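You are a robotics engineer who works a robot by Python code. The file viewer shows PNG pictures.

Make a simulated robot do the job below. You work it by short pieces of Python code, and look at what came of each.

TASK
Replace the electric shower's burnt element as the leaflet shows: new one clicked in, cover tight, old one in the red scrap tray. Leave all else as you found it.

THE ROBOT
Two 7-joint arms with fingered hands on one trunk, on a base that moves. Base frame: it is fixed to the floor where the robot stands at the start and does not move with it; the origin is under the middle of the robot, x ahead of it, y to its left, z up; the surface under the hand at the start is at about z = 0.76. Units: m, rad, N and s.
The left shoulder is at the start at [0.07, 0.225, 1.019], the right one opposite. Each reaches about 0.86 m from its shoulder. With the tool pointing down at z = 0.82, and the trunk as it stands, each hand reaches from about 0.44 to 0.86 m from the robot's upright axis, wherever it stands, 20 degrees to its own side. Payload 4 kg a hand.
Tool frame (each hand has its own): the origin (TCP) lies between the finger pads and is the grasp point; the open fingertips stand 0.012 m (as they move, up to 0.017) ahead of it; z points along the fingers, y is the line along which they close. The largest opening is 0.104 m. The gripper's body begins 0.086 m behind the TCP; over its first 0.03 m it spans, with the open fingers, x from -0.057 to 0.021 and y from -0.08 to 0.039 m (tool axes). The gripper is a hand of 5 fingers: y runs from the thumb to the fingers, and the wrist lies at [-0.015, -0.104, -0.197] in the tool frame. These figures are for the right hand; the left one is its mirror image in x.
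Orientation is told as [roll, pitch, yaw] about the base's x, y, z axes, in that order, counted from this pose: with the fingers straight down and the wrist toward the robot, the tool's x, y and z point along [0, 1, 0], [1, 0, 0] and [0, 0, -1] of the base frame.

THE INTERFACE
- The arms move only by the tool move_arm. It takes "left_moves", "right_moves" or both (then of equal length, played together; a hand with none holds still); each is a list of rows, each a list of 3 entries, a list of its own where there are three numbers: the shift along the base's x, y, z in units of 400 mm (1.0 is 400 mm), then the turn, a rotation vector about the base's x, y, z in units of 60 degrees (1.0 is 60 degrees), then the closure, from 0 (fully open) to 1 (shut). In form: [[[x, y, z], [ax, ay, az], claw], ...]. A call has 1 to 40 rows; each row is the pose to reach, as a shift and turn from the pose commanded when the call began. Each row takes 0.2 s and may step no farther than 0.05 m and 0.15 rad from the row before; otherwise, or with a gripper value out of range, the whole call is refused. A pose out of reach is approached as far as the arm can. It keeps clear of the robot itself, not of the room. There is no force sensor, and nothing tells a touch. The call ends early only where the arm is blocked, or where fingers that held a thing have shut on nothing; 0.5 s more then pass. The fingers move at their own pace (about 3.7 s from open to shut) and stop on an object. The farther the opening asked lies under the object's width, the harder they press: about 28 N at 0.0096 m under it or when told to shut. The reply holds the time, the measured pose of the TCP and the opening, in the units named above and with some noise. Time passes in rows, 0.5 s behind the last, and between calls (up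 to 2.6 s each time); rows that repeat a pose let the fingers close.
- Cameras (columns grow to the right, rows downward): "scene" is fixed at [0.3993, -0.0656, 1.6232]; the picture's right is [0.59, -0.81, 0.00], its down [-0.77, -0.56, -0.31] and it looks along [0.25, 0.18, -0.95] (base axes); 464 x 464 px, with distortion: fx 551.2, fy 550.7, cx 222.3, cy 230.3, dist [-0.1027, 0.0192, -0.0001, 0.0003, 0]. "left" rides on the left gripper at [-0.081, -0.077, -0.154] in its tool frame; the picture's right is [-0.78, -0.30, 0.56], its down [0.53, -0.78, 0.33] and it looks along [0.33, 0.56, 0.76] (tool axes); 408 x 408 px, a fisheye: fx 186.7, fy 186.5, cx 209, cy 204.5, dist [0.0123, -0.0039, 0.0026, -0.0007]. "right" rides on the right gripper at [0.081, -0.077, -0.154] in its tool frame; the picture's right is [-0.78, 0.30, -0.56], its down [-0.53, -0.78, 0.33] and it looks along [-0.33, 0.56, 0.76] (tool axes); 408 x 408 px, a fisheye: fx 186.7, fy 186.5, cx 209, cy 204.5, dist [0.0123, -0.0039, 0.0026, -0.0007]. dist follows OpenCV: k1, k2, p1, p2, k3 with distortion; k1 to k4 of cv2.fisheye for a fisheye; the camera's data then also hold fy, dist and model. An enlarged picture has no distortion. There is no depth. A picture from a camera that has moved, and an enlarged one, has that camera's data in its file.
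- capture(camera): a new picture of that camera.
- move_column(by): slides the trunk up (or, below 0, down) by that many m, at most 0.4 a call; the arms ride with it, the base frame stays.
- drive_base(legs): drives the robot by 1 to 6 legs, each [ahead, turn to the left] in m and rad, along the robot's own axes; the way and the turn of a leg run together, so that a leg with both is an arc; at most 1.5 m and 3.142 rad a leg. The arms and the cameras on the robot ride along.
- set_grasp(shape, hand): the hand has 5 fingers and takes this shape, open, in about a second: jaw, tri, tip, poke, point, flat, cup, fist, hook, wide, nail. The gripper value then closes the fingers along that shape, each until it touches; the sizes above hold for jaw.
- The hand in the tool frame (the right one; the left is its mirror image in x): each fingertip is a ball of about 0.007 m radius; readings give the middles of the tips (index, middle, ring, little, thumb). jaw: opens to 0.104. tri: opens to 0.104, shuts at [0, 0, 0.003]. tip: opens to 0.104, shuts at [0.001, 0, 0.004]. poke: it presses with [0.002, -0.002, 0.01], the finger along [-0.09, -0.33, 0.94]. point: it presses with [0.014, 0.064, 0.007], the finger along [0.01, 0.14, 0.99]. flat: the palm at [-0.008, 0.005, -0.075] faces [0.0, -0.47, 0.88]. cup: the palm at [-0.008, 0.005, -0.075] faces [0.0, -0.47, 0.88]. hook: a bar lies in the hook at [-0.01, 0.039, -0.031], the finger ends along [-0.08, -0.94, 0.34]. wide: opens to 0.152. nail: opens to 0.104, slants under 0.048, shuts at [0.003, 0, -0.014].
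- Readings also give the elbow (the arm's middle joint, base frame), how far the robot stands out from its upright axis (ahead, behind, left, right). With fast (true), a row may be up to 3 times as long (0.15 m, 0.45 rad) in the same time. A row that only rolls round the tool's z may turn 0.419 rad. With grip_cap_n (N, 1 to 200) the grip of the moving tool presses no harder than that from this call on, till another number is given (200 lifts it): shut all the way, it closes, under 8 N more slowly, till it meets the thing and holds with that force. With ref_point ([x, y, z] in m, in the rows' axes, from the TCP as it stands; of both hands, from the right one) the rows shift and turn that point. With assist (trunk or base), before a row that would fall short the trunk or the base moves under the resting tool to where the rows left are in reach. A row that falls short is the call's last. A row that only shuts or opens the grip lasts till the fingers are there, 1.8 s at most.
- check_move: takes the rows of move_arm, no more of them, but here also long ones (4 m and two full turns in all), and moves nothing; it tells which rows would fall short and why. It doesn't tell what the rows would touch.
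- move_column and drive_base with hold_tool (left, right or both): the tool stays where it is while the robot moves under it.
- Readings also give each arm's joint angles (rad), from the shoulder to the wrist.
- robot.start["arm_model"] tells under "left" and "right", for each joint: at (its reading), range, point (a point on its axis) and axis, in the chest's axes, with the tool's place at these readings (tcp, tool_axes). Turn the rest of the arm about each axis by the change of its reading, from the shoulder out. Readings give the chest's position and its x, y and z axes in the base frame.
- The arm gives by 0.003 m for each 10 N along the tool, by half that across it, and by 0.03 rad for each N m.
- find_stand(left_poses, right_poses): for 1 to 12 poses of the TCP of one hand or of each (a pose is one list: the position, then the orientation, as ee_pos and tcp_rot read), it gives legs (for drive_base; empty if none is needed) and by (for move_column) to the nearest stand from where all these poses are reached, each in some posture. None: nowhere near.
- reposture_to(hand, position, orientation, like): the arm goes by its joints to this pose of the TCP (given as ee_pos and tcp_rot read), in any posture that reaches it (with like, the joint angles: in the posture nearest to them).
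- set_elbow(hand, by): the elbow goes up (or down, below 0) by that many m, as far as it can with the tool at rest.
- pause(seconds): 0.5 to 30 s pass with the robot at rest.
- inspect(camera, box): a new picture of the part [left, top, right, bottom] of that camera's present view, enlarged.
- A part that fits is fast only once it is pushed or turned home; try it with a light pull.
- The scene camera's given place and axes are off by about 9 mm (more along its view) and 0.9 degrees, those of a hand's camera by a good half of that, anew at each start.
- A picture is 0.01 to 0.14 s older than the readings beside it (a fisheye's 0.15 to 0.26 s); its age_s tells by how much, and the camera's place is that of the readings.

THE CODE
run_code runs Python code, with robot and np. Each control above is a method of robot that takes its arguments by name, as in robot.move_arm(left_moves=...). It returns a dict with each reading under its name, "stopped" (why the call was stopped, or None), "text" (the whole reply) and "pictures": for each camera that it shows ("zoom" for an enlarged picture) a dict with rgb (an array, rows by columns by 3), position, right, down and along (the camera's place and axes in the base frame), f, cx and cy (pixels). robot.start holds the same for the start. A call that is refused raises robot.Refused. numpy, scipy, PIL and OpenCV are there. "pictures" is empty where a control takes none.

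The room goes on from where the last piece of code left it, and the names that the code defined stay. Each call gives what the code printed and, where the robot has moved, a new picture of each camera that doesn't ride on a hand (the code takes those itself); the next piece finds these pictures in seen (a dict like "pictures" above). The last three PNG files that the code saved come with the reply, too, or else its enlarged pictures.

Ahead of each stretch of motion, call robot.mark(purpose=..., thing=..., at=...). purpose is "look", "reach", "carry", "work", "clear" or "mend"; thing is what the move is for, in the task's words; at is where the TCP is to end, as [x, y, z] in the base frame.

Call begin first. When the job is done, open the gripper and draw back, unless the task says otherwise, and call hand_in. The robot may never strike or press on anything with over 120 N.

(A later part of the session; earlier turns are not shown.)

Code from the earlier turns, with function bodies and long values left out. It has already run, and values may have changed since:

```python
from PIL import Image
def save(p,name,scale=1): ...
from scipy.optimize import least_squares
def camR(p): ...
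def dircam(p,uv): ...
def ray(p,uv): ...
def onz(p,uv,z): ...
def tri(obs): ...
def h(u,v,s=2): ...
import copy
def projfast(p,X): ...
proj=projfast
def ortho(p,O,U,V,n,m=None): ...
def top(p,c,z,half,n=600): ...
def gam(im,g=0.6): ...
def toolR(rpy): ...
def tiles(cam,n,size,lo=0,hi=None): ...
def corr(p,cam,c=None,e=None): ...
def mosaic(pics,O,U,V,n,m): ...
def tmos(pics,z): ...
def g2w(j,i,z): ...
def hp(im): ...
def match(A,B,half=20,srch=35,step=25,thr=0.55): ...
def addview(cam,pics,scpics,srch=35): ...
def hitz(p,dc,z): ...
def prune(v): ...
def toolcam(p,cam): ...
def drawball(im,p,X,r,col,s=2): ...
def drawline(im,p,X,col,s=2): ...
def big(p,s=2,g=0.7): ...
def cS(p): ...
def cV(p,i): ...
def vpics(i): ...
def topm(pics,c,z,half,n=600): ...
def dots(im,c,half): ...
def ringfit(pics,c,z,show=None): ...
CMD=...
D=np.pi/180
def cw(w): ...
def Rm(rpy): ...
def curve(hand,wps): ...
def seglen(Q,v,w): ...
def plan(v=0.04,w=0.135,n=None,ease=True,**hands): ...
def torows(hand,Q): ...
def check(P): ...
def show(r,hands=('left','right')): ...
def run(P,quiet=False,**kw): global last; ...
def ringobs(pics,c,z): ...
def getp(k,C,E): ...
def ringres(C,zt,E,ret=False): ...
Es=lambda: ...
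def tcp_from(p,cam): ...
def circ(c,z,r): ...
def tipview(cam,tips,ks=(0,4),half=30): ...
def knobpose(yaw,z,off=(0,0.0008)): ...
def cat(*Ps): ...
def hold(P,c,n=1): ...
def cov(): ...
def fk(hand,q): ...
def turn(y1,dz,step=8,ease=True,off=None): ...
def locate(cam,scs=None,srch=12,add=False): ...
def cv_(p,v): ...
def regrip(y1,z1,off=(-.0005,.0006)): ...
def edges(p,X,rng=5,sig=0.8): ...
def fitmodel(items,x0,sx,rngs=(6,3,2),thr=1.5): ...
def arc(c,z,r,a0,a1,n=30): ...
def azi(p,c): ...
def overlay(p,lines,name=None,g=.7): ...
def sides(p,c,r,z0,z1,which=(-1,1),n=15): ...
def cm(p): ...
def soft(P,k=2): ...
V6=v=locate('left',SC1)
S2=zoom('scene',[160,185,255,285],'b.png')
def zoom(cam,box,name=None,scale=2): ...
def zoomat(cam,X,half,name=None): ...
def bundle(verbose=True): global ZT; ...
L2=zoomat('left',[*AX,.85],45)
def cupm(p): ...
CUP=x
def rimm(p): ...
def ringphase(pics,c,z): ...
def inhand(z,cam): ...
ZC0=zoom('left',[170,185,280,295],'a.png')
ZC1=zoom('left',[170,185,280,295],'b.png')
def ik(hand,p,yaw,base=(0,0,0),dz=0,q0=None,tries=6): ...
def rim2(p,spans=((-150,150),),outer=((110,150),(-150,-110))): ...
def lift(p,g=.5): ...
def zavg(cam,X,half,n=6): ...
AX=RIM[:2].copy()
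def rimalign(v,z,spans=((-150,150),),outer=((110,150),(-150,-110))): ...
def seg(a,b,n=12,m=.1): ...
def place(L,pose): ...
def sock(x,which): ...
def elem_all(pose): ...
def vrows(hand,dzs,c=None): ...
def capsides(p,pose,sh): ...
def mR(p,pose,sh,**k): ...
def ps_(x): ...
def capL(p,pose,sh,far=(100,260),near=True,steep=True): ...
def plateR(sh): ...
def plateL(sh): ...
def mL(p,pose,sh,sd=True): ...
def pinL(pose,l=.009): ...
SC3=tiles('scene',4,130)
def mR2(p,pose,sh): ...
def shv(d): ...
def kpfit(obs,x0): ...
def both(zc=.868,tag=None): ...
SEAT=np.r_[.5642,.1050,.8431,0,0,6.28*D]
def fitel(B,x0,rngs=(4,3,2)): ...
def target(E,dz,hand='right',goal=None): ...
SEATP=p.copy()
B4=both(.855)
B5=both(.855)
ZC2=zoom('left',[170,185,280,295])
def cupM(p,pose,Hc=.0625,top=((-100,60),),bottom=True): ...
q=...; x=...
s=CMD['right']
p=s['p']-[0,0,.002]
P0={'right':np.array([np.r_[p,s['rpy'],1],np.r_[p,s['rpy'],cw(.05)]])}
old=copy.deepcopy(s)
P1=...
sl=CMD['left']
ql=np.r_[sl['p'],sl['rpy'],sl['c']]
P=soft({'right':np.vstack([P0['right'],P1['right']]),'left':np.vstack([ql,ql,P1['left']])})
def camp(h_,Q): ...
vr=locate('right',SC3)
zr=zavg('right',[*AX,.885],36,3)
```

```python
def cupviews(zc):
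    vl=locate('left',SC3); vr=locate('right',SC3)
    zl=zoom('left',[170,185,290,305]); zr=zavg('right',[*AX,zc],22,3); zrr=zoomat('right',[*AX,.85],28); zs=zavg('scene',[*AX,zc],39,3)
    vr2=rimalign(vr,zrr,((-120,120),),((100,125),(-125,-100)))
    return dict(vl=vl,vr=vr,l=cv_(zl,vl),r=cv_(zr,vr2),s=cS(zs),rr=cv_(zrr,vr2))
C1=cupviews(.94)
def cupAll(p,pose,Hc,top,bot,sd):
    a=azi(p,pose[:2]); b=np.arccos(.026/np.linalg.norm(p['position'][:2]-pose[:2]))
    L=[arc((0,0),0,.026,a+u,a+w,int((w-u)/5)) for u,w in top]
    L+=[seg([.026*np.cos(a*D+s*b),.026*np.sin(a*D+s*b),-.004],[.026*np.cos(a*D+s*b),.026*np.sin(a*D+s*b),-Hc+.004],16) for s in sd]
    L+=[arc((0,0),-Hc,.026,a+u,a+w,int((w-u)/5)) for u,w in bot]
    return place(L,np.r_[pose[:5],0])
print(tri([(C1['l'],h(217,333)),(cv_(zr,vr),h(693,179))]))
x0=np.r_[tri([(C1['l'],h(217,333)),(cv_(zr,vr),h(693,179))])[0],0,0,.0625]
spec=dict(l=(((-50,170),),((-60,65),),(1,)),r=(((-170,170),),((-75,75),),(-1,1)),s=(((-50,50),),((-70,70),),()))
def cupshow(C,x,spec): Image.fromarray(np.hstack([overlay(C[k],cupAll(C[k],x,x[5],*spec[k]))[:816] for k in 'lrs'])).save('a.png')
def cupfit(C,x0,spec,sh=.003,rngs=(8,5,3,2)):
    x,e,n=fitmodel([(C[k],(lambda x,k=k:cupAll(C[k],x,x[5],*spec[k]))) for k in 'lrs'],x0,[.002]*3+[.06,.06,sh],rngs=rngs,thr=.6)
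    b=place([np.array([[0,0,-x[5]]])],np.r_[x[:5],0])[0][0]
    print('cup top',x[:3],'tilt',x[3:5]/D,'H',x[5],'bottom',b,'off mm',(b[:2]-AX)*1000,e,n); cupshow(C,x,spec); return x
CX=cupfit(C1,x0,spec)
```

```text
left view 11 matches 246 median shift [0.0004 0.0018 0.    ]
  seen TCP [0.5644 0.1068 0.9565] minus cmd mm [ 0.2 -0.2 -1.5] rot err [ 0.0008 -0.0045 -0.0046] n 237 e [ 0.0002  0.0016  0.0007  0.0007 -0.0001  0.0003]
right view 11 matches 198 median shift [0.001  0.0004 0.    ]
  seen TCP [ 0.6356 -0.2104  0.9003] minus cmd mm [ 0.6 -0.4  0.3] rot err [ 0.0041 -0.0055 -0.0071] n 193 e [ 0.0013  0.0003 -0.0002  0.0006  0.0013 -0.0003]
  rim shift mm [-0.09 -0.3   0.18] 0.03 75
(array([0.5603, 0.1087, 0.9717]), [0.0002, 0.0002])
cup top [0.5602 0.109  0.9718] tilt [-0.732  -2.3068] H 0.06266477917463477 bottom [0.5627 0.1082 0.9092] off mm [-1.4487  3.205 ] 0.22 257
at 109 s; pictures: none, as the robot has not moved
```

View /workdir/runs/start0/a.png

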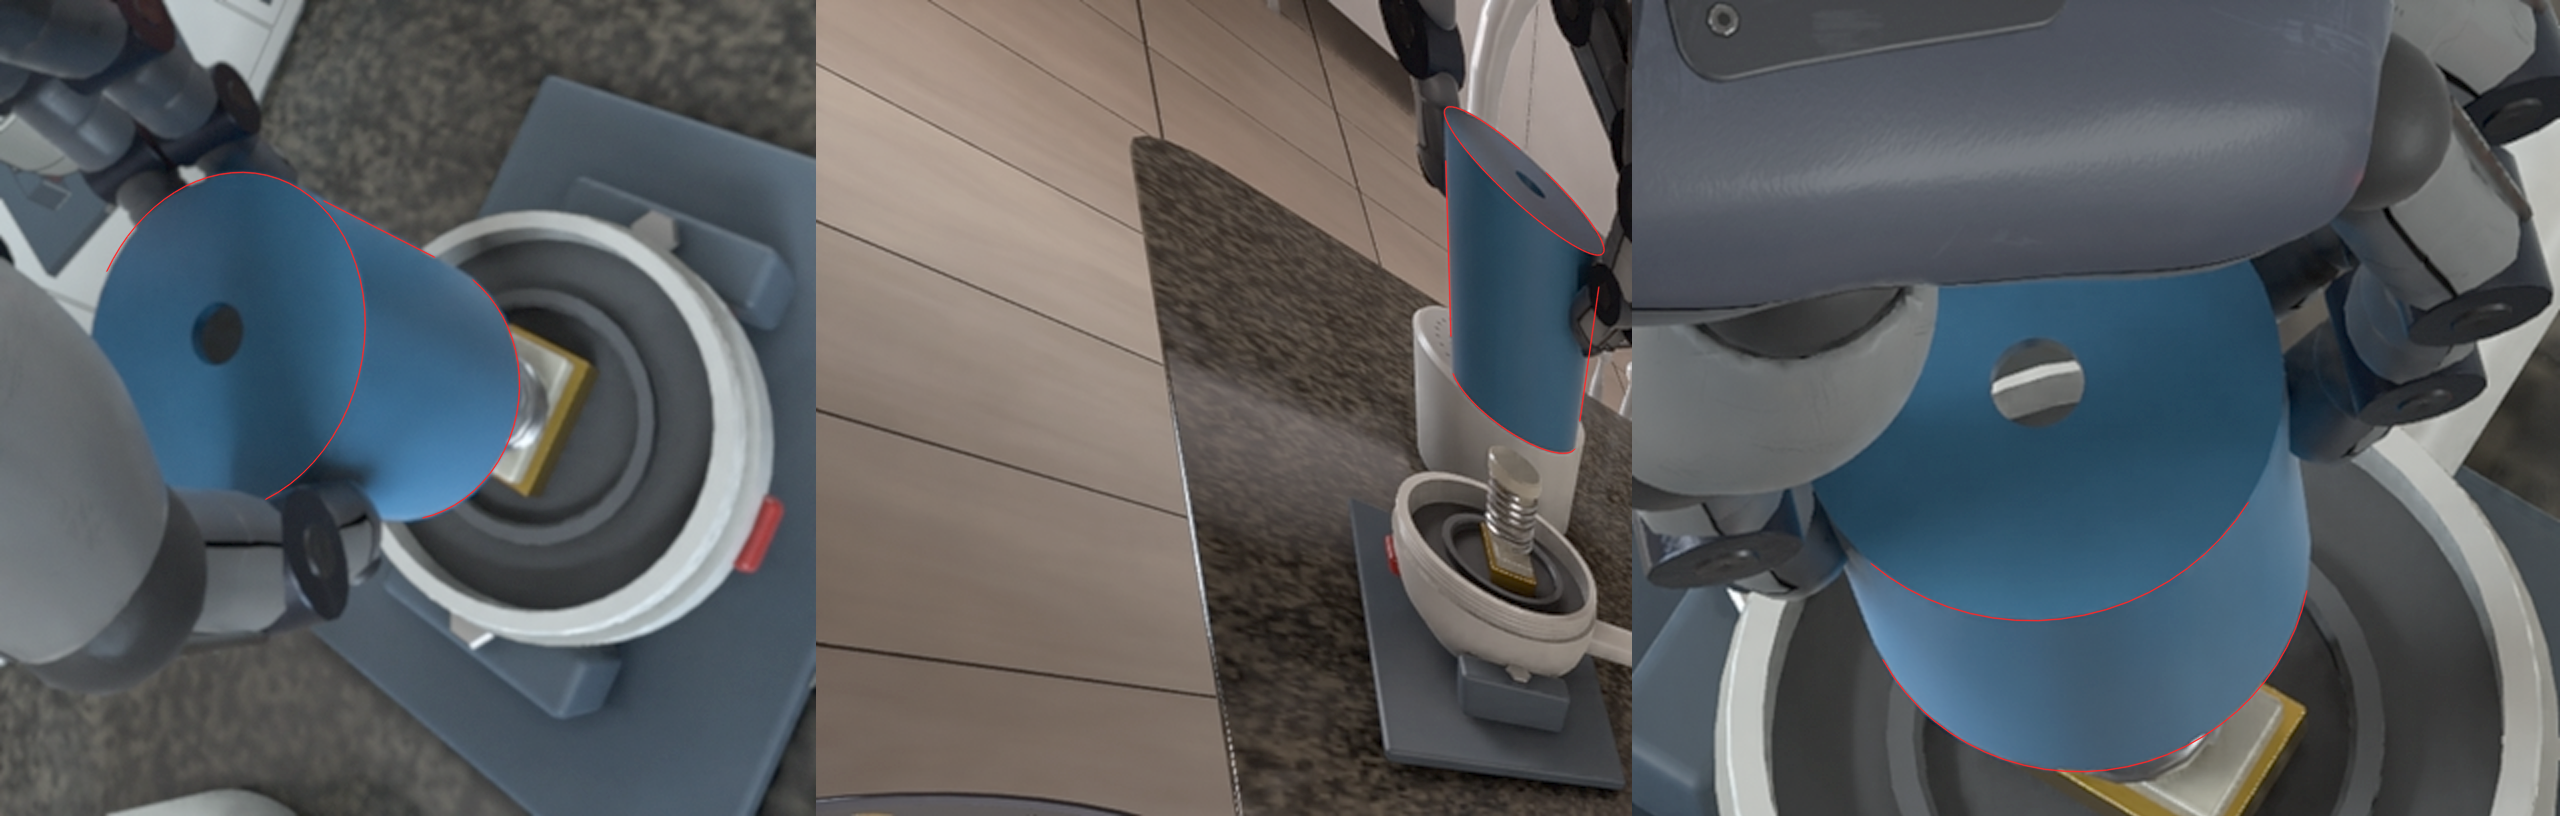

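```python
pl_=cv_(L2,V6); ps=cS(S2)
CUP,e,n=fitmodel([(pl_,cupm(pl_)),(ps,cupm(ps))],CUP,[.003,.003,.003,.001],rngs=(4,2)); print('cup as found',CUP)
CG=np.r_[AX,CUP[2],0,0,0]
p,rpy=target(np.r_[CX[:5],0],.019,'left',CG); print(p,rpy)
P=soft(plan(v=.018,left=[(p+[0,0,.03],rpy,None),(p,rpy,None)]),3); assert 'every row' in check(P)
robot.mark(purpose='carry',thing="blue cup back over the element",at=list(map(float,p-[0,0,.019])))
r=run(P)
C2=cupviews(.885); CX2=cupfit(C2,np.r_[AX,CUP[2]+.019,0,0,CX[5]],spec,.0001)
```

```text
cup as found [0.5643 0.105  0.896  0.026 ]
[0.5676 0.1031 0.9011] [ -0.5195   2.3637 -29.996 ]
t 110.4 stopped None chest [0.1649, 0.0002, 1.026]
left [0.5679, 0.1032, 0.9016] [-0.006, 0.034, -0.529] w 0.0405 err mm [0.3 0.1 0.5] rot err [-0.001 -0.008 -0.006] q [1.927, 0.908, -1.649, 2.384, 1.354, -1.204, 1.042] elbow [0.4423, 0.4729, 1.1015]
   tips [[-0.0087, 0.025, 0.0039], [0.0089, 0.0249, 0.0044], [0.0245, -0.0035, -0.066], [0.0364, -0.0057, -0.0711], [-0.0009, -0.0349, 0.0037]]
left joints allow a turn about the tool's z of [3.84, -2.618]
left view 11 matches 226 median shift [-0.0003  0.0011  0.    ]
  seen TCP [0.5679 0.1033 0.901 ] minus cmd mm [ 0.3  0.2 -0.1] rot err [-0.0012 -0.0073 -0.005 ] n 220 e [-0.0003  0.0018  0.0003 -0.0012  0.0003 -0.0013]
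right view 11 matches 187 median shift [0.0009 0.0011 0.    ]
  seen TCP [ 0.6354 -0.2097  0.9006] minus cmd mm [0.4 0.3 0.6] rot err [ 0.0035 -0.0058 -0.0071] n 180 e [ 0.0012  0.0011  0.0001  0.0002  0.0011 -0.0006]
  rim shift mm [-0.1  -0.29  0.18] 0.03 75
cup top [0.5643 0.1051 0.9164] tilt [-0.1014 -0.167 ] H 0.06291552571346061 bottom [0.5644 0.105  0.8535] off mm [0.2419 0.0567] 0.2 255
at 110 s; pictures: scene
```

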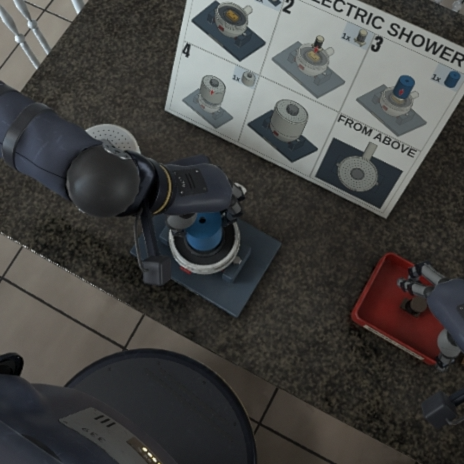

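```python
p,rpy=target(np.r_[CX2[:5],0],0,'left',CG); CUPP=p.copy(); print(p,rpy)
P={'left':np.array([np.r_[p+[0,0,d],rpy*D,1] for d in (.017,.012,.007,.003,0,-.0025,-.0038,-.004)])}
robot.mark(purpose='work',thing="blue cup (seat it in its ring)",at=list(map(float,p)))
r=run(P)
spec2=dict(l=(((-50,170),),(),(1,)),r=(((-170,170),),(),(-1,1)),s=(((-50,50),),(),()))
C3=cupviews(.87); CX3=cupfit(C3,np.r_[AX,CUP[2],0,0,CX[5]],spec2,.0001)
overlay(C3['l'],[],'b.png')
```

```text
[0.5675 0.103  0.8808] [ -0.5151   2.559  -29.9956]
t 112.1 stopped None chest [0.1652, 0.0007, 1.0266]
left [0.5691, 0.1028, 0.8803] [-0.008, 0.04, -0.53] w 0.0406 err mm [ 1.6 -0.2  3.5] rot err [-0.001 -0.005 -0.007] q [1.895, 0.904, -1.698, 2.395, 1.285, -1.173, 1.066] elbow [0.4425, 0.4701, 1.0941]
   tips [[-0.0093, 0.0242, 0.0038], [0.0095, 0.0241, 0.0032], [0.0245, -0.0035, -0.066], [0.0364, -0.0057, -0.0711], [-0.0009, -0.0349, 0.0037]]
left joints allow a turn about the tool's z of [3.84, -2.618]
left view 11 matches 212 median shift [0.0014 0.0001 0.    ]
  seen TCP [0.5679 0.1026 0.8803] minus cmd mm [ 0.4 -0.4  3.6] rot err [-0.0036 -0.0022 -0.0054] n 204 e [ 0.0014  0.0009  0.0001 -0.0018  0.0003 -0.0005]
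right view 11 matches 178 median shift [ 0.0004 -0.0006  0.    ]
  seen TCP [ 0.635  -0.2099  0.9009] minus cmd mm [-0.   0.1  0.9] rot err [ 0.0037 -0.0063 -0.0071] n 174 e [ 0.0009 -0.0002 -0.001   0.0006  0.0011  0.0002]
  rim shift mm [-0.09 -0.38  0.2 ] 0.02 75
cup top [0.564  0.1045 0.8961] tilt [-0.2063  0.0496] H 0.062664793734453 bottom [0.5639 0.1043 0.8334] off mm [-0.2934 -0.6945] 0.2 174
at 112 s; pictures: scene, b.png
```

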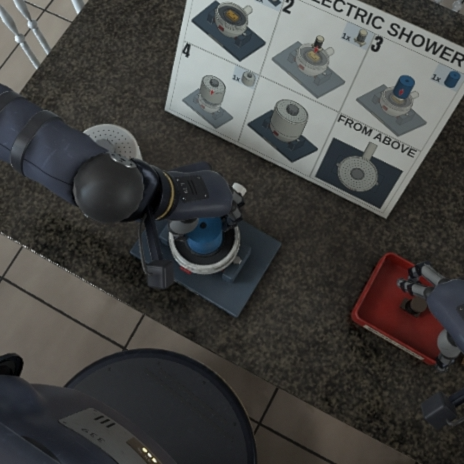

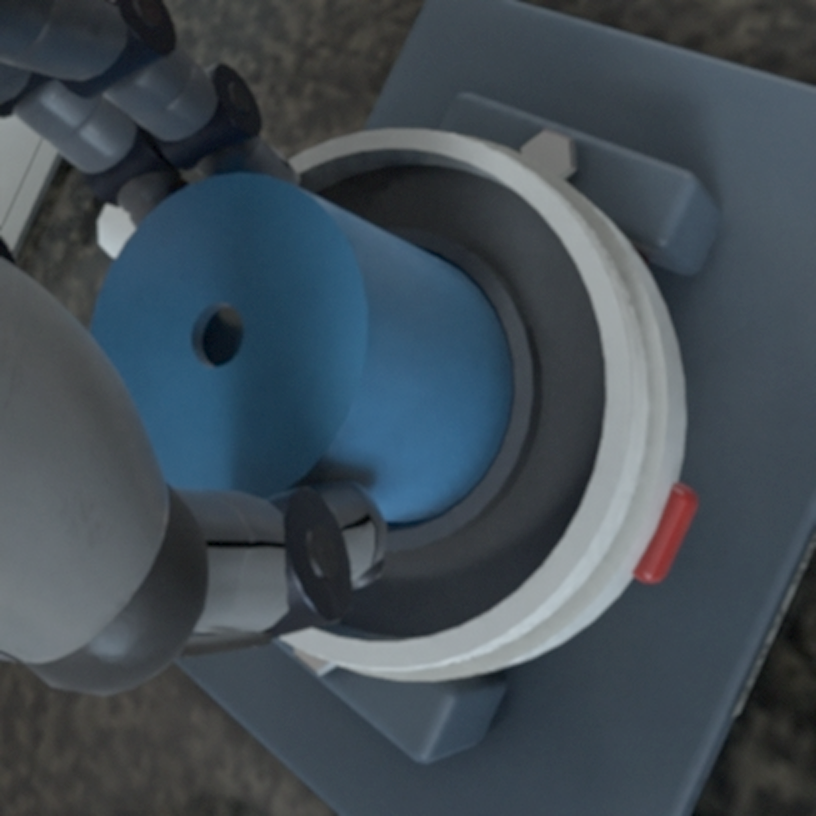

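```python
CV=np.array([.575,.3141])
def longrows(L):
    return {'left':np.array([np.r_[p,0,0,y*D,.5] for p,y in L])}
pre=[([*AX,.93],-30),([.57,.22,.93],30),([*CV,.88],80),([*CV,.846],80),([*CV,.99],90)]
for y0,y1 in ((130,-140),(120,-140),(110,-150),(100,-160),(130,-160)):
    L=pre+[([*AX,1.0],y0),([*AX,.925],y0),([*AX,.924],0),([*AX,.923],y1),([*AX,.923],0),([*AX,.923],y0),([*AX,.92],0),([*AX,.918],y1)]
    try: print(y0,y1,check(longrows(L[:9])))
    except Exception as e: print(e)
```

```text
130 -140 every row is in reach
120 -140 every row is in reach
110 -150 every row is in reach
100 -160 every row is in reach
130 -160 every row is in reach
at 112 s; pictures: scene
```

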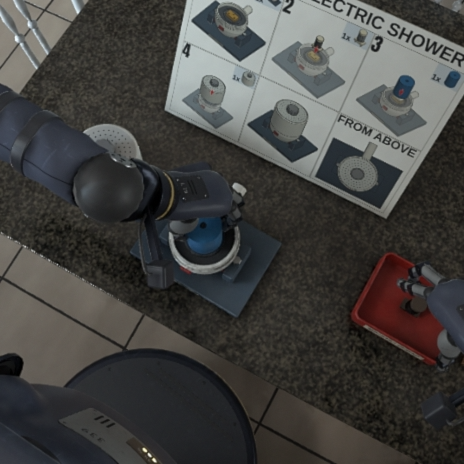

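```python
s=CMD['left']; p=CUPP-[0,0,.001]; P0={'left':np.array([np.r_[p,s['rpy'],1],np.r_[p,s['rpy'],cw(.076)]])}
old=copy.deepcopy(s); s['p']=p; s['c']=cw(.076)
P1=plan(v=.035,left=[([.566,.106,.922],[0,0,-28],None),([.571,.23,.925],25,cw(.064)),([CV[0],CV[1]-.003,.895],70,cw(.058)),([*CV,.872],80,None)])
CMD['left']=old; P=soft(cat(P0,P1),3); print(len(P['left'])); assert 'every row' in check(P)
robot.mark(purpose='clear',thing="blue cup",at=[.566,.106,.922])
run({'left':P['left'][:2]},quiet=True)
robot.mark(purpose='reach',thing="shower cover's knob",at=[*map(float,CV),.846])
r=run({'left':P['left'][2:]},grip_cap_n=200)
z,q=cov(); save(z,'a.png',2); a=ringphase([q],(0,0),-.038); print(a)
v=locate('left',SC3); print(ringphase([cv_(z,v)],CV,.834))
vr=locate('right',SC3); zr=zavg('right',[*AX,.86],28,3); vr2=rimalign(vr,zr,((-120,120),),((100,125),(-125,-100))); pr=cv_(zr,vr2)
zs=zoomat('scene',[*AX,.87],45); ps=cS(zs)
x,e,n=fitmodel([(pr,cupm(pr)),(ps,cupm(ps))],CUP,[.003,.003,.003,.0001],rngs=(5,3,2)); print('cup now',x,e,n)
overlay(pr,cupm(pr)(x),'b.png'); overlay(ps,cupm(ps)(x),'c.png')
```

```text
22
t 118.1 stopped None chest [0.1645, -0.0005, 1.0259]
left [0.5757, 0.3145, 0.8716] [-0.002, -0.002, 1.395] w 0.0574 err mm [ 0.7  0.4 -0.4] rot err [ 0.002 -0.002 -0.001] q [2.171, 0.965, -2.107, 2.26, 1.463, -1.894, 2.553] elbow [0.4094, 0.4868, 1.1351]
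   tips [[-0.009, 0.0362, 0.0039], [0.0088, 0.0357, 0.0043], [0.0247, -0.0076, -0.0552], [0.0366, -0.0091, -0.0616], [-0.0005, -0.0375, 0.0027]]
left joints allow a turn about the tool's z of [5.236, -0.524]
(array([ 0.0001,  0.0005, -0.0379]), [2.83, -1.36, -3.97], 57, 7e-05)
left view 11 matches 93 median shift [0.0001 0.0014 0.    ]
  seen TCP [0.5754 0.3138 0.8722] minus cmd mm [ 0.4 -0.3  0.2] rot err [ 0.0023  0.0004 -0.0074] n 91 e [ 0.0001  0.0011  0.0009  0.0008  0.0039 -0.0056]
(array([0.5749, 0.314 , 0.8344]), [-7.6, -4.96, -3.12], 58, 8e-05)
right view 11 matches 200 median shift [0.0006 0.0004 0.    ]
  seen TCP [ 0.6355 -0.2096  0.9004] minus cmd mm [0.5 0.4 0.4] rot err [ 0.0034 -0.0059 -0.0071] n 195 e [ 0.0011  0.0007 -0.0016  0.0014 -0.0003  0.0016]
  rim shift mm [-0.07 -0.35  0.16] 0.03 75
cup now [0.5632 0.105  0.8962 0.0259] 0.21 194
at 118 s; pictures: scene, a.png, b.png, c.png
```

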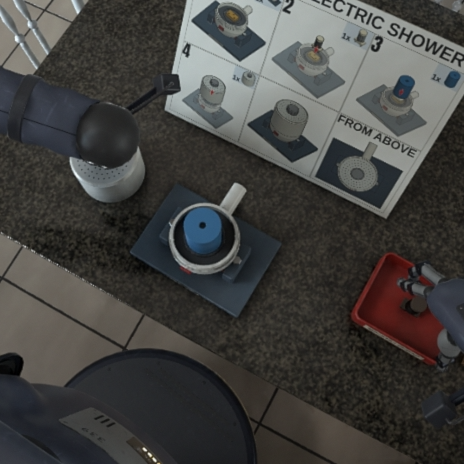

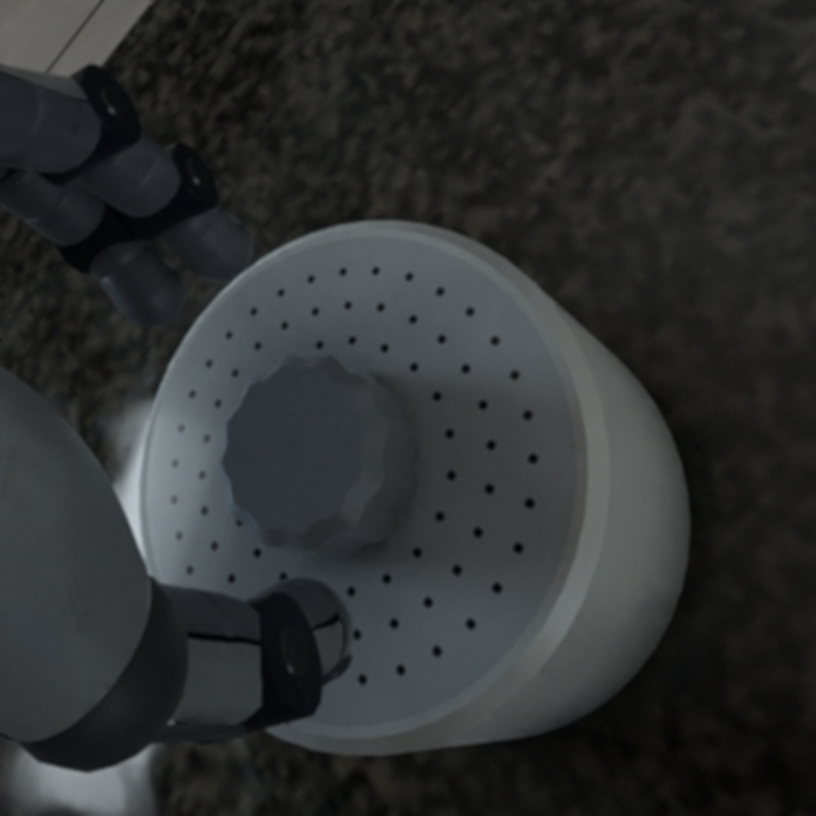

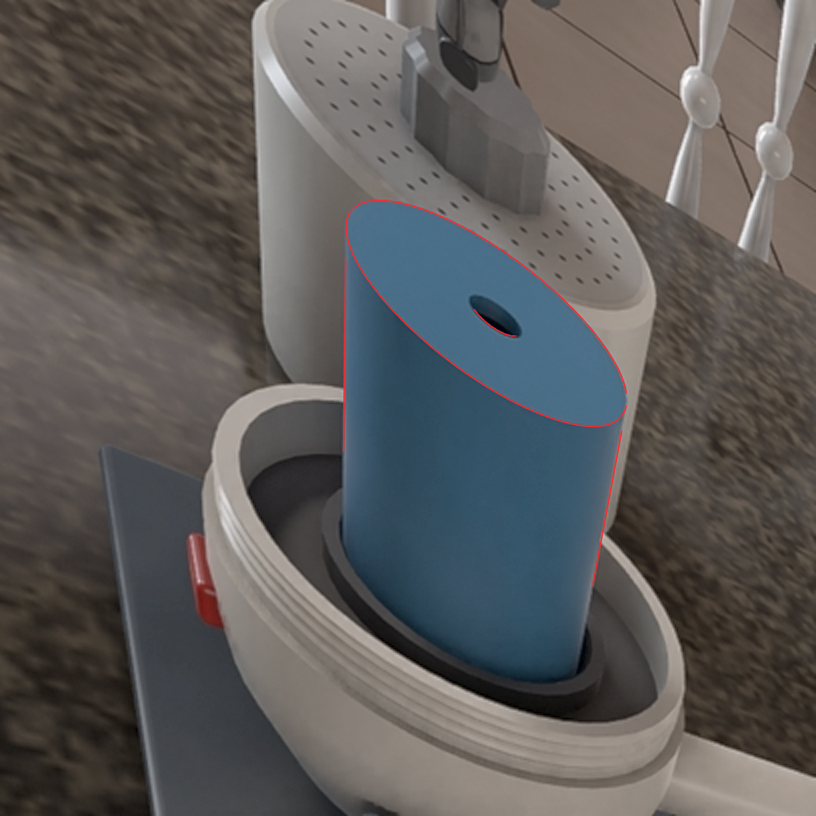

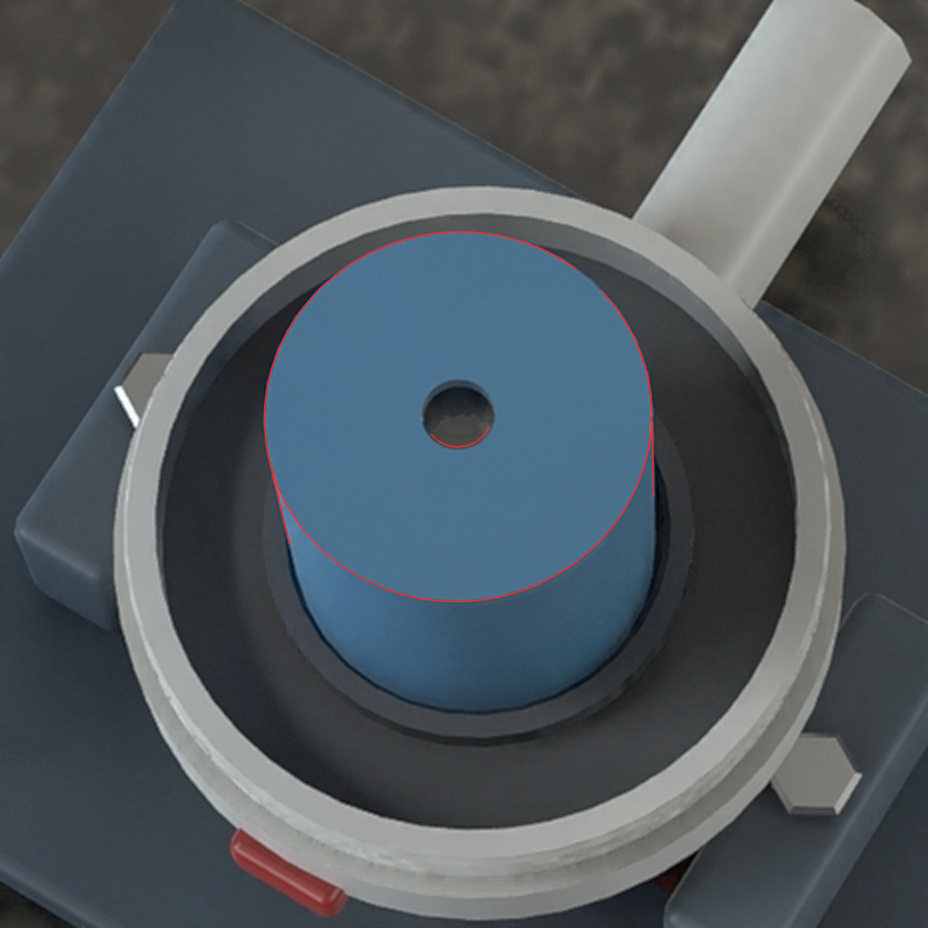

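```python
P=hold(plan(v=.02,left=[(CMD['left']['p']+[-.001,-.0002,-.0259],None,None)]),1.0,2); assert 'every row' in check(P)
robot.mark(purpose='reach',thing="shower cover's knob",at=list(map(float,P['left'][-1,:3])))
r=run(P)
z,q=cov(); a=ringphase([q],(0,0),-.012); print(a); QC0=q
assert .021<r['left_width']<.034 and abs(a[0][2]+.012)<.002
p=CMD['left']['p']
P=soft(plan(v=.03,left=[(p+[0,-.002,.06],84,None),([.571,.25,.995],100,None),([.565,.13,1.003],122,None),([*AX,.992],130,None)]),3); print(len(P['left'])); assert 'every row' in check(P)
Q=P['left']; d=np.linalg.norm(Q[:,:2]-AX,axis=1); print('lowest rim near cup',(Q[d<.12,2]-.083).min()); assert (Q[d<.12,2]-.083).min()>.905
robot.mark(purpose='carry',thing="shower cover back onto the body",at=[*map(float,AX),.923])
r=run(P)
def covviews(zc):
    vl=locate('left',SC3); vr=locate('right',SC3)
    zl,q=cov(); zr=zavg('right',[*AX,zc],30,3); zs=zavg('scene',[*AX,zc],55,2)
    vr2=dict(vr); vr2['e']=vr['e']+np.r_[-.00008,-.00033,.00018,0,0,0]
    return dict(vl=vl,vr=vr,l=cv_(zl,vl),r=cv_(zr,vr2),s=cS(zs),q=q)
COV_H=.0711; COV_R=.055
def covM(p,pose,bot,sd):
    a=azi(p,pose[:2]); b=np.arccos(COV_R/np.linalg.norm(p['position'][:2]-pose[:2])); R=pose[5]
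    L=[seg([R*np.cos(a*D+s*b),R*np.sin(a*D+s*b),-.006],[R*np.cos(a*D+s*b),R*np.sin(a*D+s*b),-COV_H+.004],20) for s in sd]
    L+=[arc((0,0),-COV_H,R,a+u,a+w,int((w-u)/4)) for u,w in bot]
    return place(L,np.r_[pose[:5],0])
cspec=dict(l=(((-55,55),),(-1,1)),r=(((-70,70),),(-1,1)),s=(((-60,60),),()))
def covfit(C,zt,spec=cspec):
    X,ph,n,sd=ringphase([C['l']],AX,zt); print('ring',X,ph,n,sd,'in hand',ringphase([C['q']],(0,0),-.012))
    x,e,n=fitmodel([(C[k],(lambda x,k=k:covM(C[k],x,*spec[k]))) for k in 'lrs'],np.r_[X,0,0,COV_R],[.00004]*3+[.06,.06,.0005],rngs=(8,5,3,2),thr=.6)
    b=place([np.array([[0,0,-COV_H]])],np.r_[x[:5],0])[0][0]
    print('cover top',x[:3],'tilt',x[3:5]/D,'R',x[5],'bottom',b,'off mm',(b[:2]-AX)*1000,e,n)
    for k,nm in zip('lrs','abc'): overlay(C[k],covM(C[k],x,*spec[k]),nm+'.png')
    return x
K1=covviews(.94); KX=covfit(K1,.979)
```

```text
t 121.3 stopped None chest [0.1645, -0.0005, 1.0259]
left [0.5753, 0.3129, 0.8437] [-0.002, -0.003, 1.394] w 0.0279 err mm [ 1.3 -1.  -2.4] rot err [ 0.003 -0.002 -0.002] q [2.108, 0.962, -2.131, 2.272, 1.401, -1.859, 2.594] elbow [0.4146, 0.4872, 1.1194]
   tips [[-0.0092, 0.0217, 0.0038], [0.0102, 0.0216, 0.0035], [0.0246, -0.0066, -0.0619], [0.0363, -0.0079, -0.0681], [0.0001, -0.022, 0.0029]]
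left joints allow a turn about the tool's z of [5.411, -0.524]
(array([ 0.0002,  0.0001, -0.011 ]), [3.89, -0.37, -3.01], 38, 8e-05)
15
lowest rim near cup 0.909
t 124.5 stopped None chest [0.165, -0.0009, 1.0266]
left [0.5646, 0.1053, 0.99] [0.004, -0.004, 2.262] w 0.0276 err mm [ 0.4  0.3 -2. ] rot err [ 0.001  0.006 -0.007] q [2.655, -0.037, -2.501, 1.632, 2.765, -1.751, 3.004] elbow [0.4043, 0.2016, 1.3085]
   tips [[-0.008, 0.0222, 0.0042], [0.0108, 0.0206, 0.0041], [0.025, -0.0041, -0.0647], [0.0367, -0.005, -0.0703], [0.0023, -0.0228, 0.0027]]
left joints allow a turn about the tool's z of [6.283, 0.0]
left view 11 matches 186 median shift [0.0022 0.0036 0.    ]
  seen TCP [0.5645 0.106  0.9916] minus cmd mm [ 0.3  1.1 -0.4] rot err [ 0.0042  0.0001 -0.0111] n 183 e [-0.0002  0.0008  0.0018  0.0042 -0.006  -0.0077]
right view 11 matches 185 median shift [0.0009 0.0008 0.    ]
  seen TCP [ 0.6357 -0.2097  0.9004] minus cmd mm [0.7 0.3 0.4] rot err [ 0.0032 -0.006  -0.0071] n 179 e [ 0.0013  0.0011 -0.0014  0.0009 -0.0004  0.0016]
ring [0.5639 0.1051 0.9818] [4.94, 2.19, 0.47] 44 0.00023 in hand (array([-0.0004,  0.0011, -0.0097]), [1.77, -2.61, -5.18], 44, 0.00026)
cover top [0.5634 0.1054 0.9813] tilt [-1.2111  0.8371] R 0.055142640461213165 bottom [0.5624 0.1039 0.9102] off mm [-1.803  -1.0575] 0.2 167
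at 124 s; pictures: scene, a.png, b.png, c.png
```

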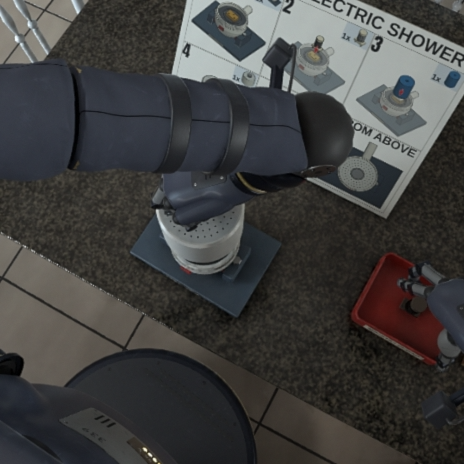

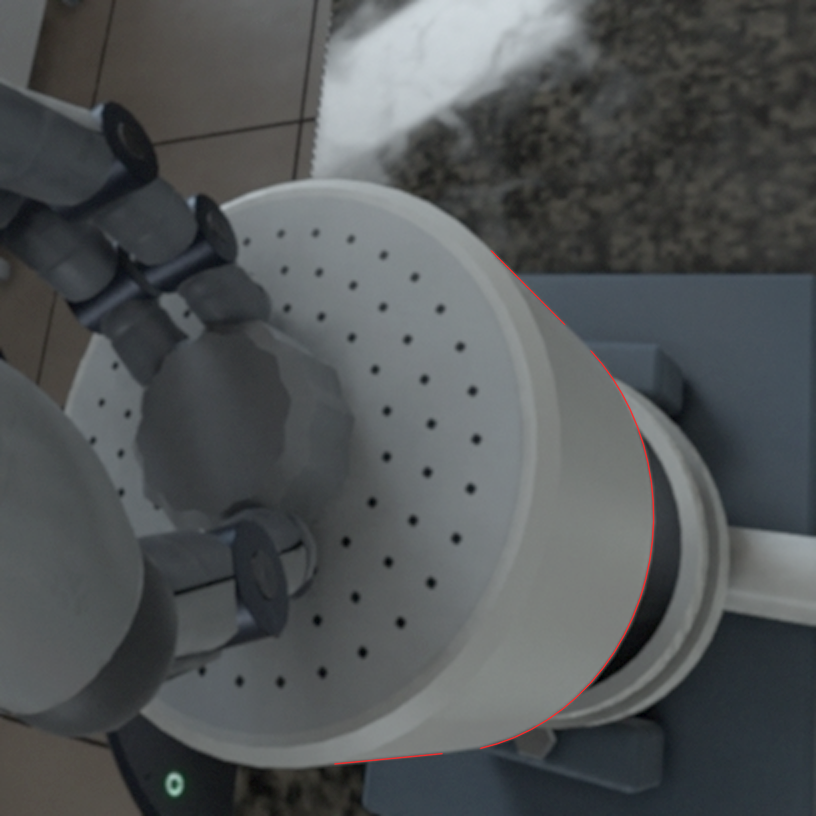

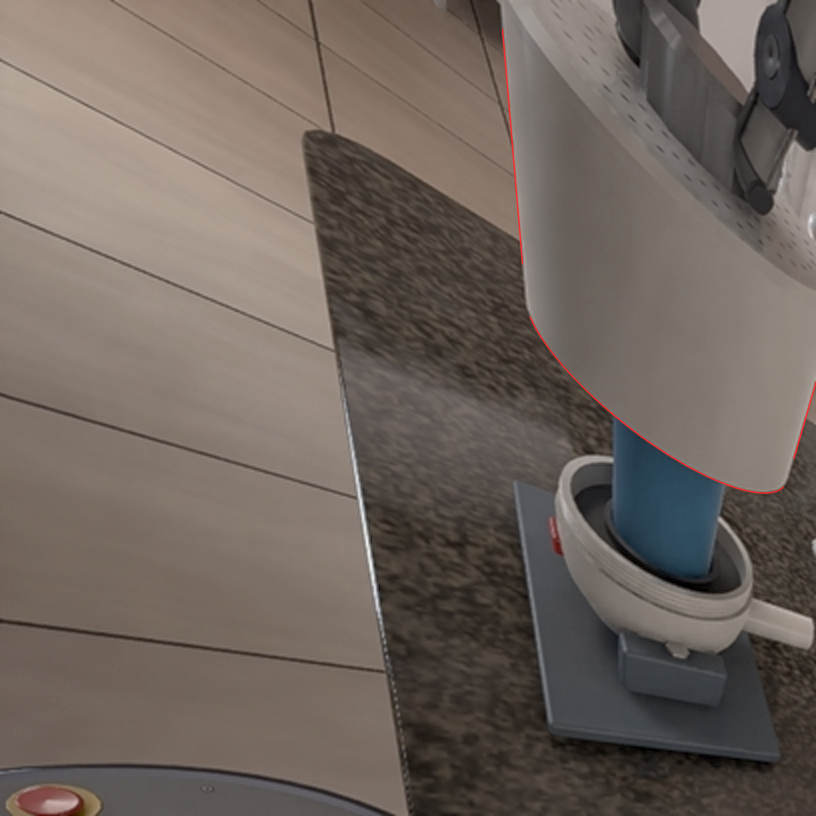

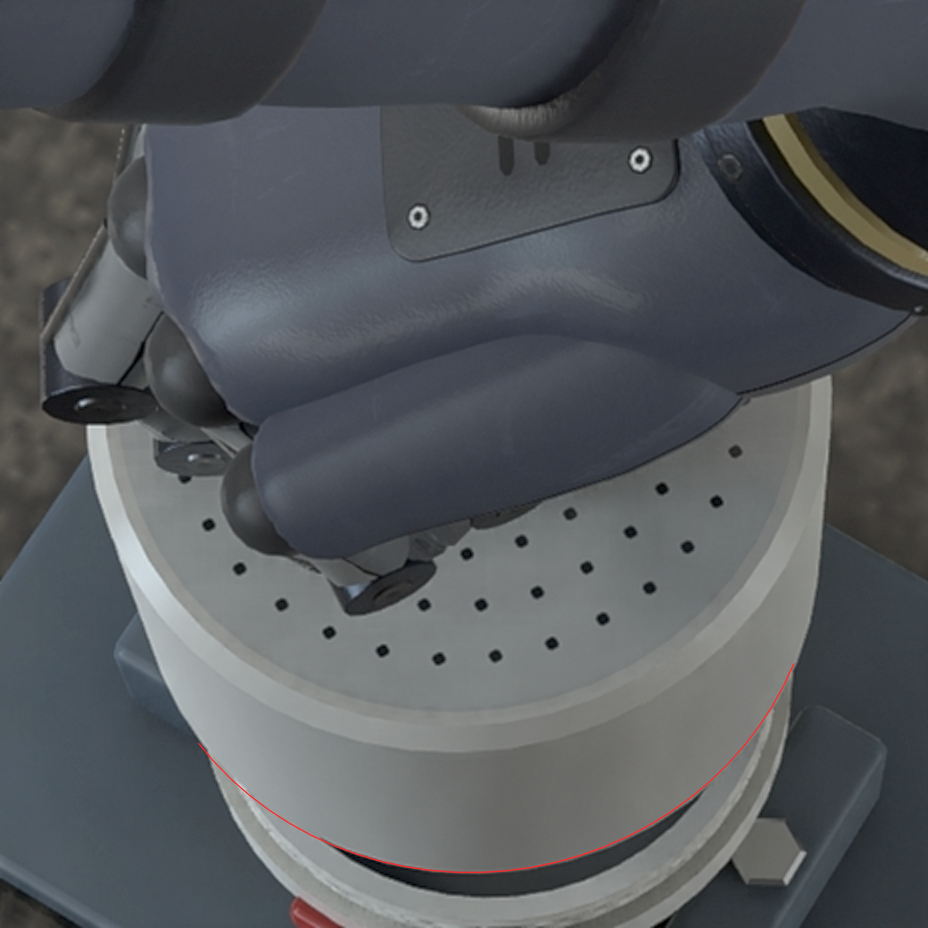

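```python
def dotrays(p,c,z):
    x,n,sd=ringfit([p],c,z); P=dots(topm([p],c,z,.06),c,.06); r=np.linalg.norm(P-x[:2],axis=1)/x[2]; RR=np.array([.026,.034,.042]); k=np.abs(r[:,None]-RR).argmin(1); ok=np.abs(r-RR[k])<.001
    d=np.c_[P[ok],np.full(ok.sum(),z)]-p['position']; return np.array(p['position']),d,RR[k[ok]],np.array([20,26,32])[k[ok]]
def covfit(C,zt,spec=cspec,cams='lrs'):
    X,ph,n,sd=ringphase([C['l']],AX,zt); print('ring',X,ph,n,sd,'in hand',ringphase([C['q']],(0,0),-.012))
    o,d,rr,NN=dotrays(C['l'],AX,zt); x=np.r_[X,0,0,COV_R]
    def dres(y):
        R=Rm([y[3],y[4],0]).as_matrix(); oo=R.T@(o-y[:3]); dd=d@R; P=oo+dd*(-oo[2]/dd[:,2])[:,None]; a=np.arctan2(P[:,1],P[:,0]); t=np.zeros(len(a))
        for N in (20,26,32):
            k=NN==N; e=np.exp(1j*N*a[k]); t[k]=np.angle(e/e.mean())/N*rr[k]
        return np.r_[np.linalg.norm(P[:,:2],axis=1)-rr,t]/.00025
    for rng in (8,5,3,2):
        obs={k:[edges(C[k],L,rng) for L in covM(C[k],x,*spec[k])] for k in cams}
        def res(y): return np.r_[np.concatenate([(((proj(C[k],L)-e)*nn).sum(1))[st>.6] for k in cams for L,(e,nn,st) in zip(covM(C[k],y,*spec[k]),obs[k])]),dres(y),(y[5]-COV_R)/.0003]
        s=least_squares(res,x,x_scale=[.001]*3+[.02,.02,.001],loss='cauchy',f_scale=.6); x=s.x
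    b=place([np.array([[0,0,-COV_H]])],np.r_[x[:5],0])[0][0]; v=C['vl']
    print('cover top',x[:3],'tilt',x[3:5]/D,'R',x[5],'bottom',b,'off mm',(b[:2]-AX)*1000,np.median(np.abs(s.fun)),'dots rms mm',dres(x).std()*.25,'in tool',v['R'].T@(x[:3]-v['tcp']))
    for k,nm in zip(cams,'abc'): overlay(C[k],covM(C[k],x,*spec[k]),nm+'.png')
    return x
KX=covfit(K1,.979); assert np.abs(KX[3:5]).max()<.06
KG=np.r_[AX,.905,0,0,-4*D]
p,rpy=target(np.r_[KX[:5],0],.018,'left',KG); print(p,rpy)
P=soft(plan(v=.018,left=[(p+[0,0,.025],rpy,None),(p,rpy,None)]),3); assert 'every row' in check(P)
robot.mark(purpose='carry',thing="shower cover back onto the body",at=[*map(float,AX),.923])
r=run(P)
K2=covviews(.875); KX2=covfit(K2,.923)
```

```text
ring [0.5639 0.1051 0.9818] [4.94, 2.19, 0.47] 44 0.00023 in hand (array([-0.0004,  0.0011, -0.0097]), [1.77, -2.61, -5.18], 44, 0.00026)
cover top [0.5635 0.1053 0.9811] tilt [-1.0405  0.9221] R 0.05511235219729711 bottom [0.5624 0.104  0.91  ] off mm [-1.8277 -1.0017] 0.21742161383321967 dots rms mm 0.07086469198619416 in tool [0.0013 0.     0.0105]
[0.5647 0.1045 0.9339] [ -1.3752  -0.2044 125.9941]
t 126.3 stopped None chest [0.1647, 0.0002, 1.0267]
left [0.5645, 0.1049, 0.9338] [-0.022, -0.003, 2.201] w 0.0276 err mm [-0.2  0.4 -0.1] rot err [-0.002  0.001  0.002] q [2.595, -0.086, -2.52, 1.728, 2.712, -1.574, 3.016] elbow [0.4167, 0.1838, 1.2995]
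   tips [[-0.008, 0.0222, 0.0042], [0.0106, 0.0214, 0.0037], [0.025, -0.0041, -0.0647], [0.0367, -0.005, -0.0703], [0.0011, -0.0229, 0.0028]]
left joints allow a turn about the tool's z of [6.283, 0.0]
left view 11 matches 177 median shift [0.0001 0.0006 0.    ]
  seen TCP [0.5648 0.1049 0.9336] minus cmd mm [ 0.1  0.4 -0.3] rot err [-0.0012  0.0025  0.0015] n 172 e [ 0.0001  0.0007 -0.0005  0.0001  0.0001 -0.0002]
right view 11 matches 173 median shift [0.0008 0.0005 0.    ]
  seen TCP [ 0.6355 -0.2098  0.9002] minus cmd mm [0.5 0.2 0.2] rot err [ 0.0035 -0.0056 -0.0071] n 168 e [ 0.0012  0.0008 -0.0016  0.0013 -0.0001  0.0016]
ring [0.5639 0.1042 0.9231] [1.87, -0.87, -2.6] 42 9e-05 in hand (array([-0.0004,  0.0011, -0.0097]), [1.78, -2.61, -5.18], 44, 0.00025)
cover top [0.5639 0.1042 0.9232] tilt [-0.2216  0.0657] R 0.05499551779121197 bottom [0.5639 0.104  0.8521] off mm [-0.3347 -1.001 ] 0.18323550566282243 dots rms mm 0.06919063764244718 in tool [ 0.0013 -0.      0.0104]
at 126 s; pictures: scene, a.png, b.png, c.png
```

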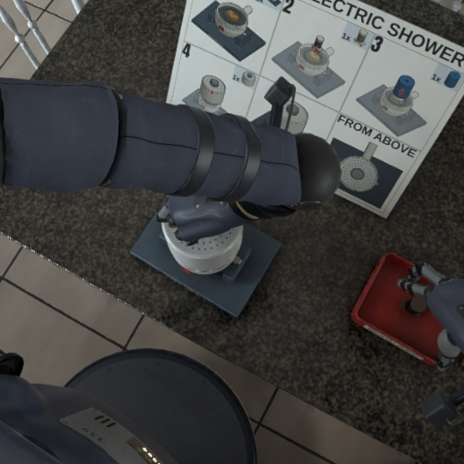

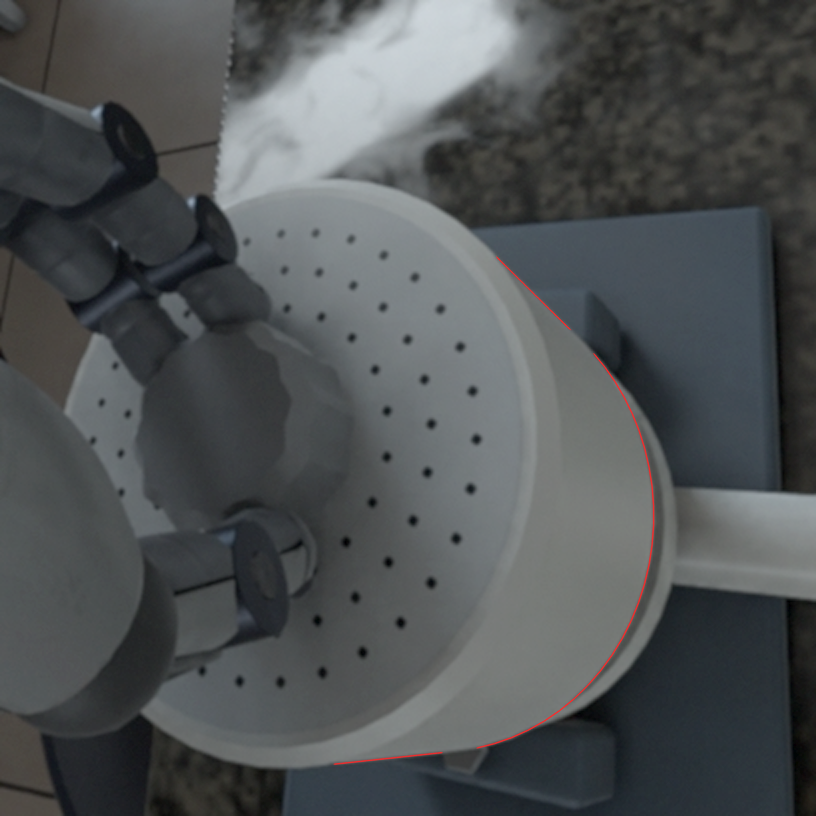

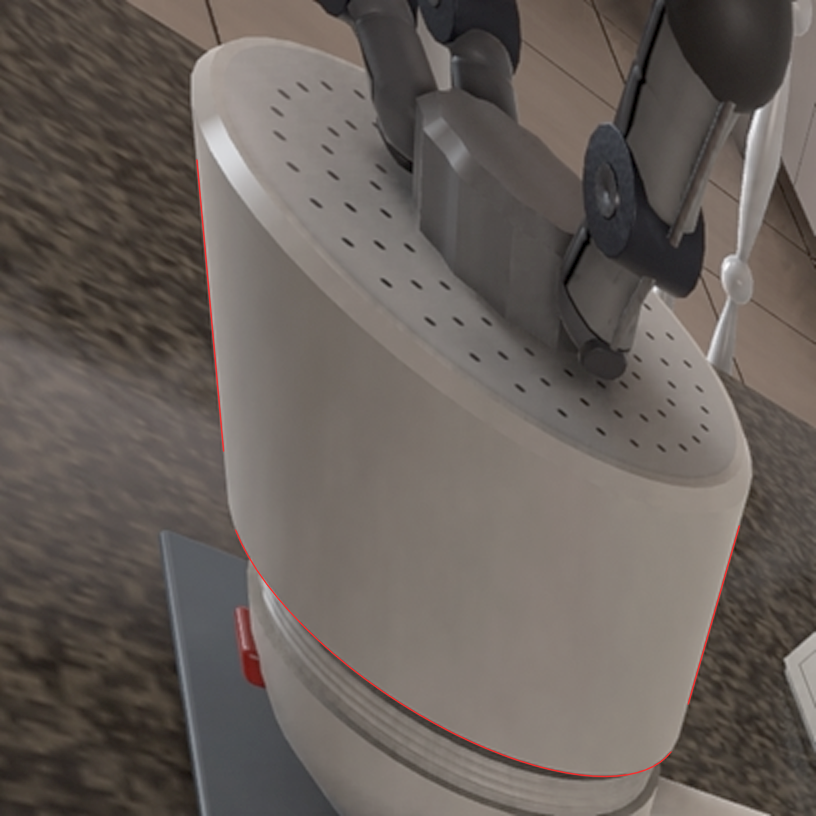

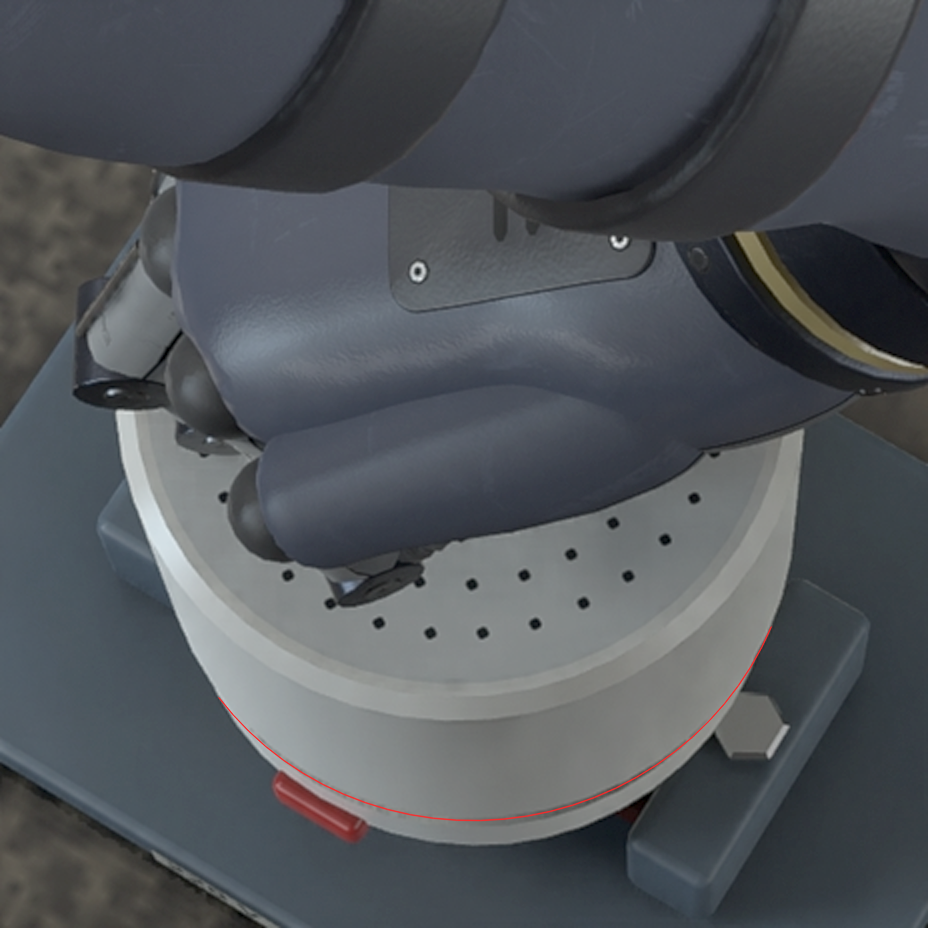

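```python
KG=np.r_[AX,.905,0,0,0]
p,rpy=target(np.r_[KX2[:5],0],.006,'left',KG); print(p,rpy)
P={'left':np.array([np.r_[p+[0,0,d],rpy*D,1] for d in (.010,.007,.004,.001,-.001,-.002)])}; assert 'every row' in check(P)
robot.mark(purpose='carry',thing="shower cover onto its thread",at=list(map(float,p)))
r=run(P)
cspec2=dict(l=((),(-1,1)),r=((),(-1,1)),s=((),()))
K3=covviews(.87); KX3=covfit(K3,.911,cspec2,'lr')
```

```text
[0.5649 0.1051 0.9217] [ -1.5586  -0.3451 125.9948]
t 127.8 stopped None chest [0.1644, -0.001, 1.0256]
left [0.565, 0.1045, 0.9213] [-0.022, -0.003, 2.201] w 0.0276 err mm [ 0.1 -0.6  1.6] rot err [-0.006  0.002  0.002] q [2.59, -0.112, -2.546, 1.74, 2.726, -1.536, 3.002] elbow [0.42, 0.1767, 1.2953]
   tips [[-0.008, 0.0222, 0.0042], [0.0106, 0.0214, 0.0037], [0.025, -0.0041, -0.0647], [0.0367, -0.005, -0.0703], [0.0011, -0.0229, 0.0028]]
left joints allow a turn about the tool's z of [6.283, 0.0]
left view 11 matches 174 median shift [-0.0003  0.0014  0.    ]
  seen TCP [0.5649 0.1054 0.921 ] minus cmd mm [-0.   0.2  1.3] rot err [-0.0041  0.0028  0.0016] n 170 e [ 0.0001  0.0011 -0.0012  0.0014  0.0019 -0.0008]
right view 11 matches 171 median shift [0.0009 0.0004 0.    ]
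  seen TCP [ 0.6352 -0.2098  0.9005] minus cmd mm [0.2 0.2 0.5] rot err [ 0.0036 -0.0064 -0.0072] n 167 e [ 0.0013  0.0007 -0.0016  0.0014 -0.      0.0015]
ring [0.5642 0.105  0.9108] [2.55, -0.2, -1.92] 43 7e-05 in hand (array([-0.0003,  0.0008, -0.0093]), [2.09, -1.99, -4.54], 43, 0.00024)
cover top [0.5642 0.105  0.9108] tilt [-0.0007 -0.004 ] R 0.05501281585087089 bottom [0.5642 0.105  0.8397] off mm [-0.0104  0.0102] 0.1748135944550644 dots rms mm 0.06527363227055832 in tool [0.001  0.     0.0102]
at 128 s; pictures: scene, a.png, b.png
```

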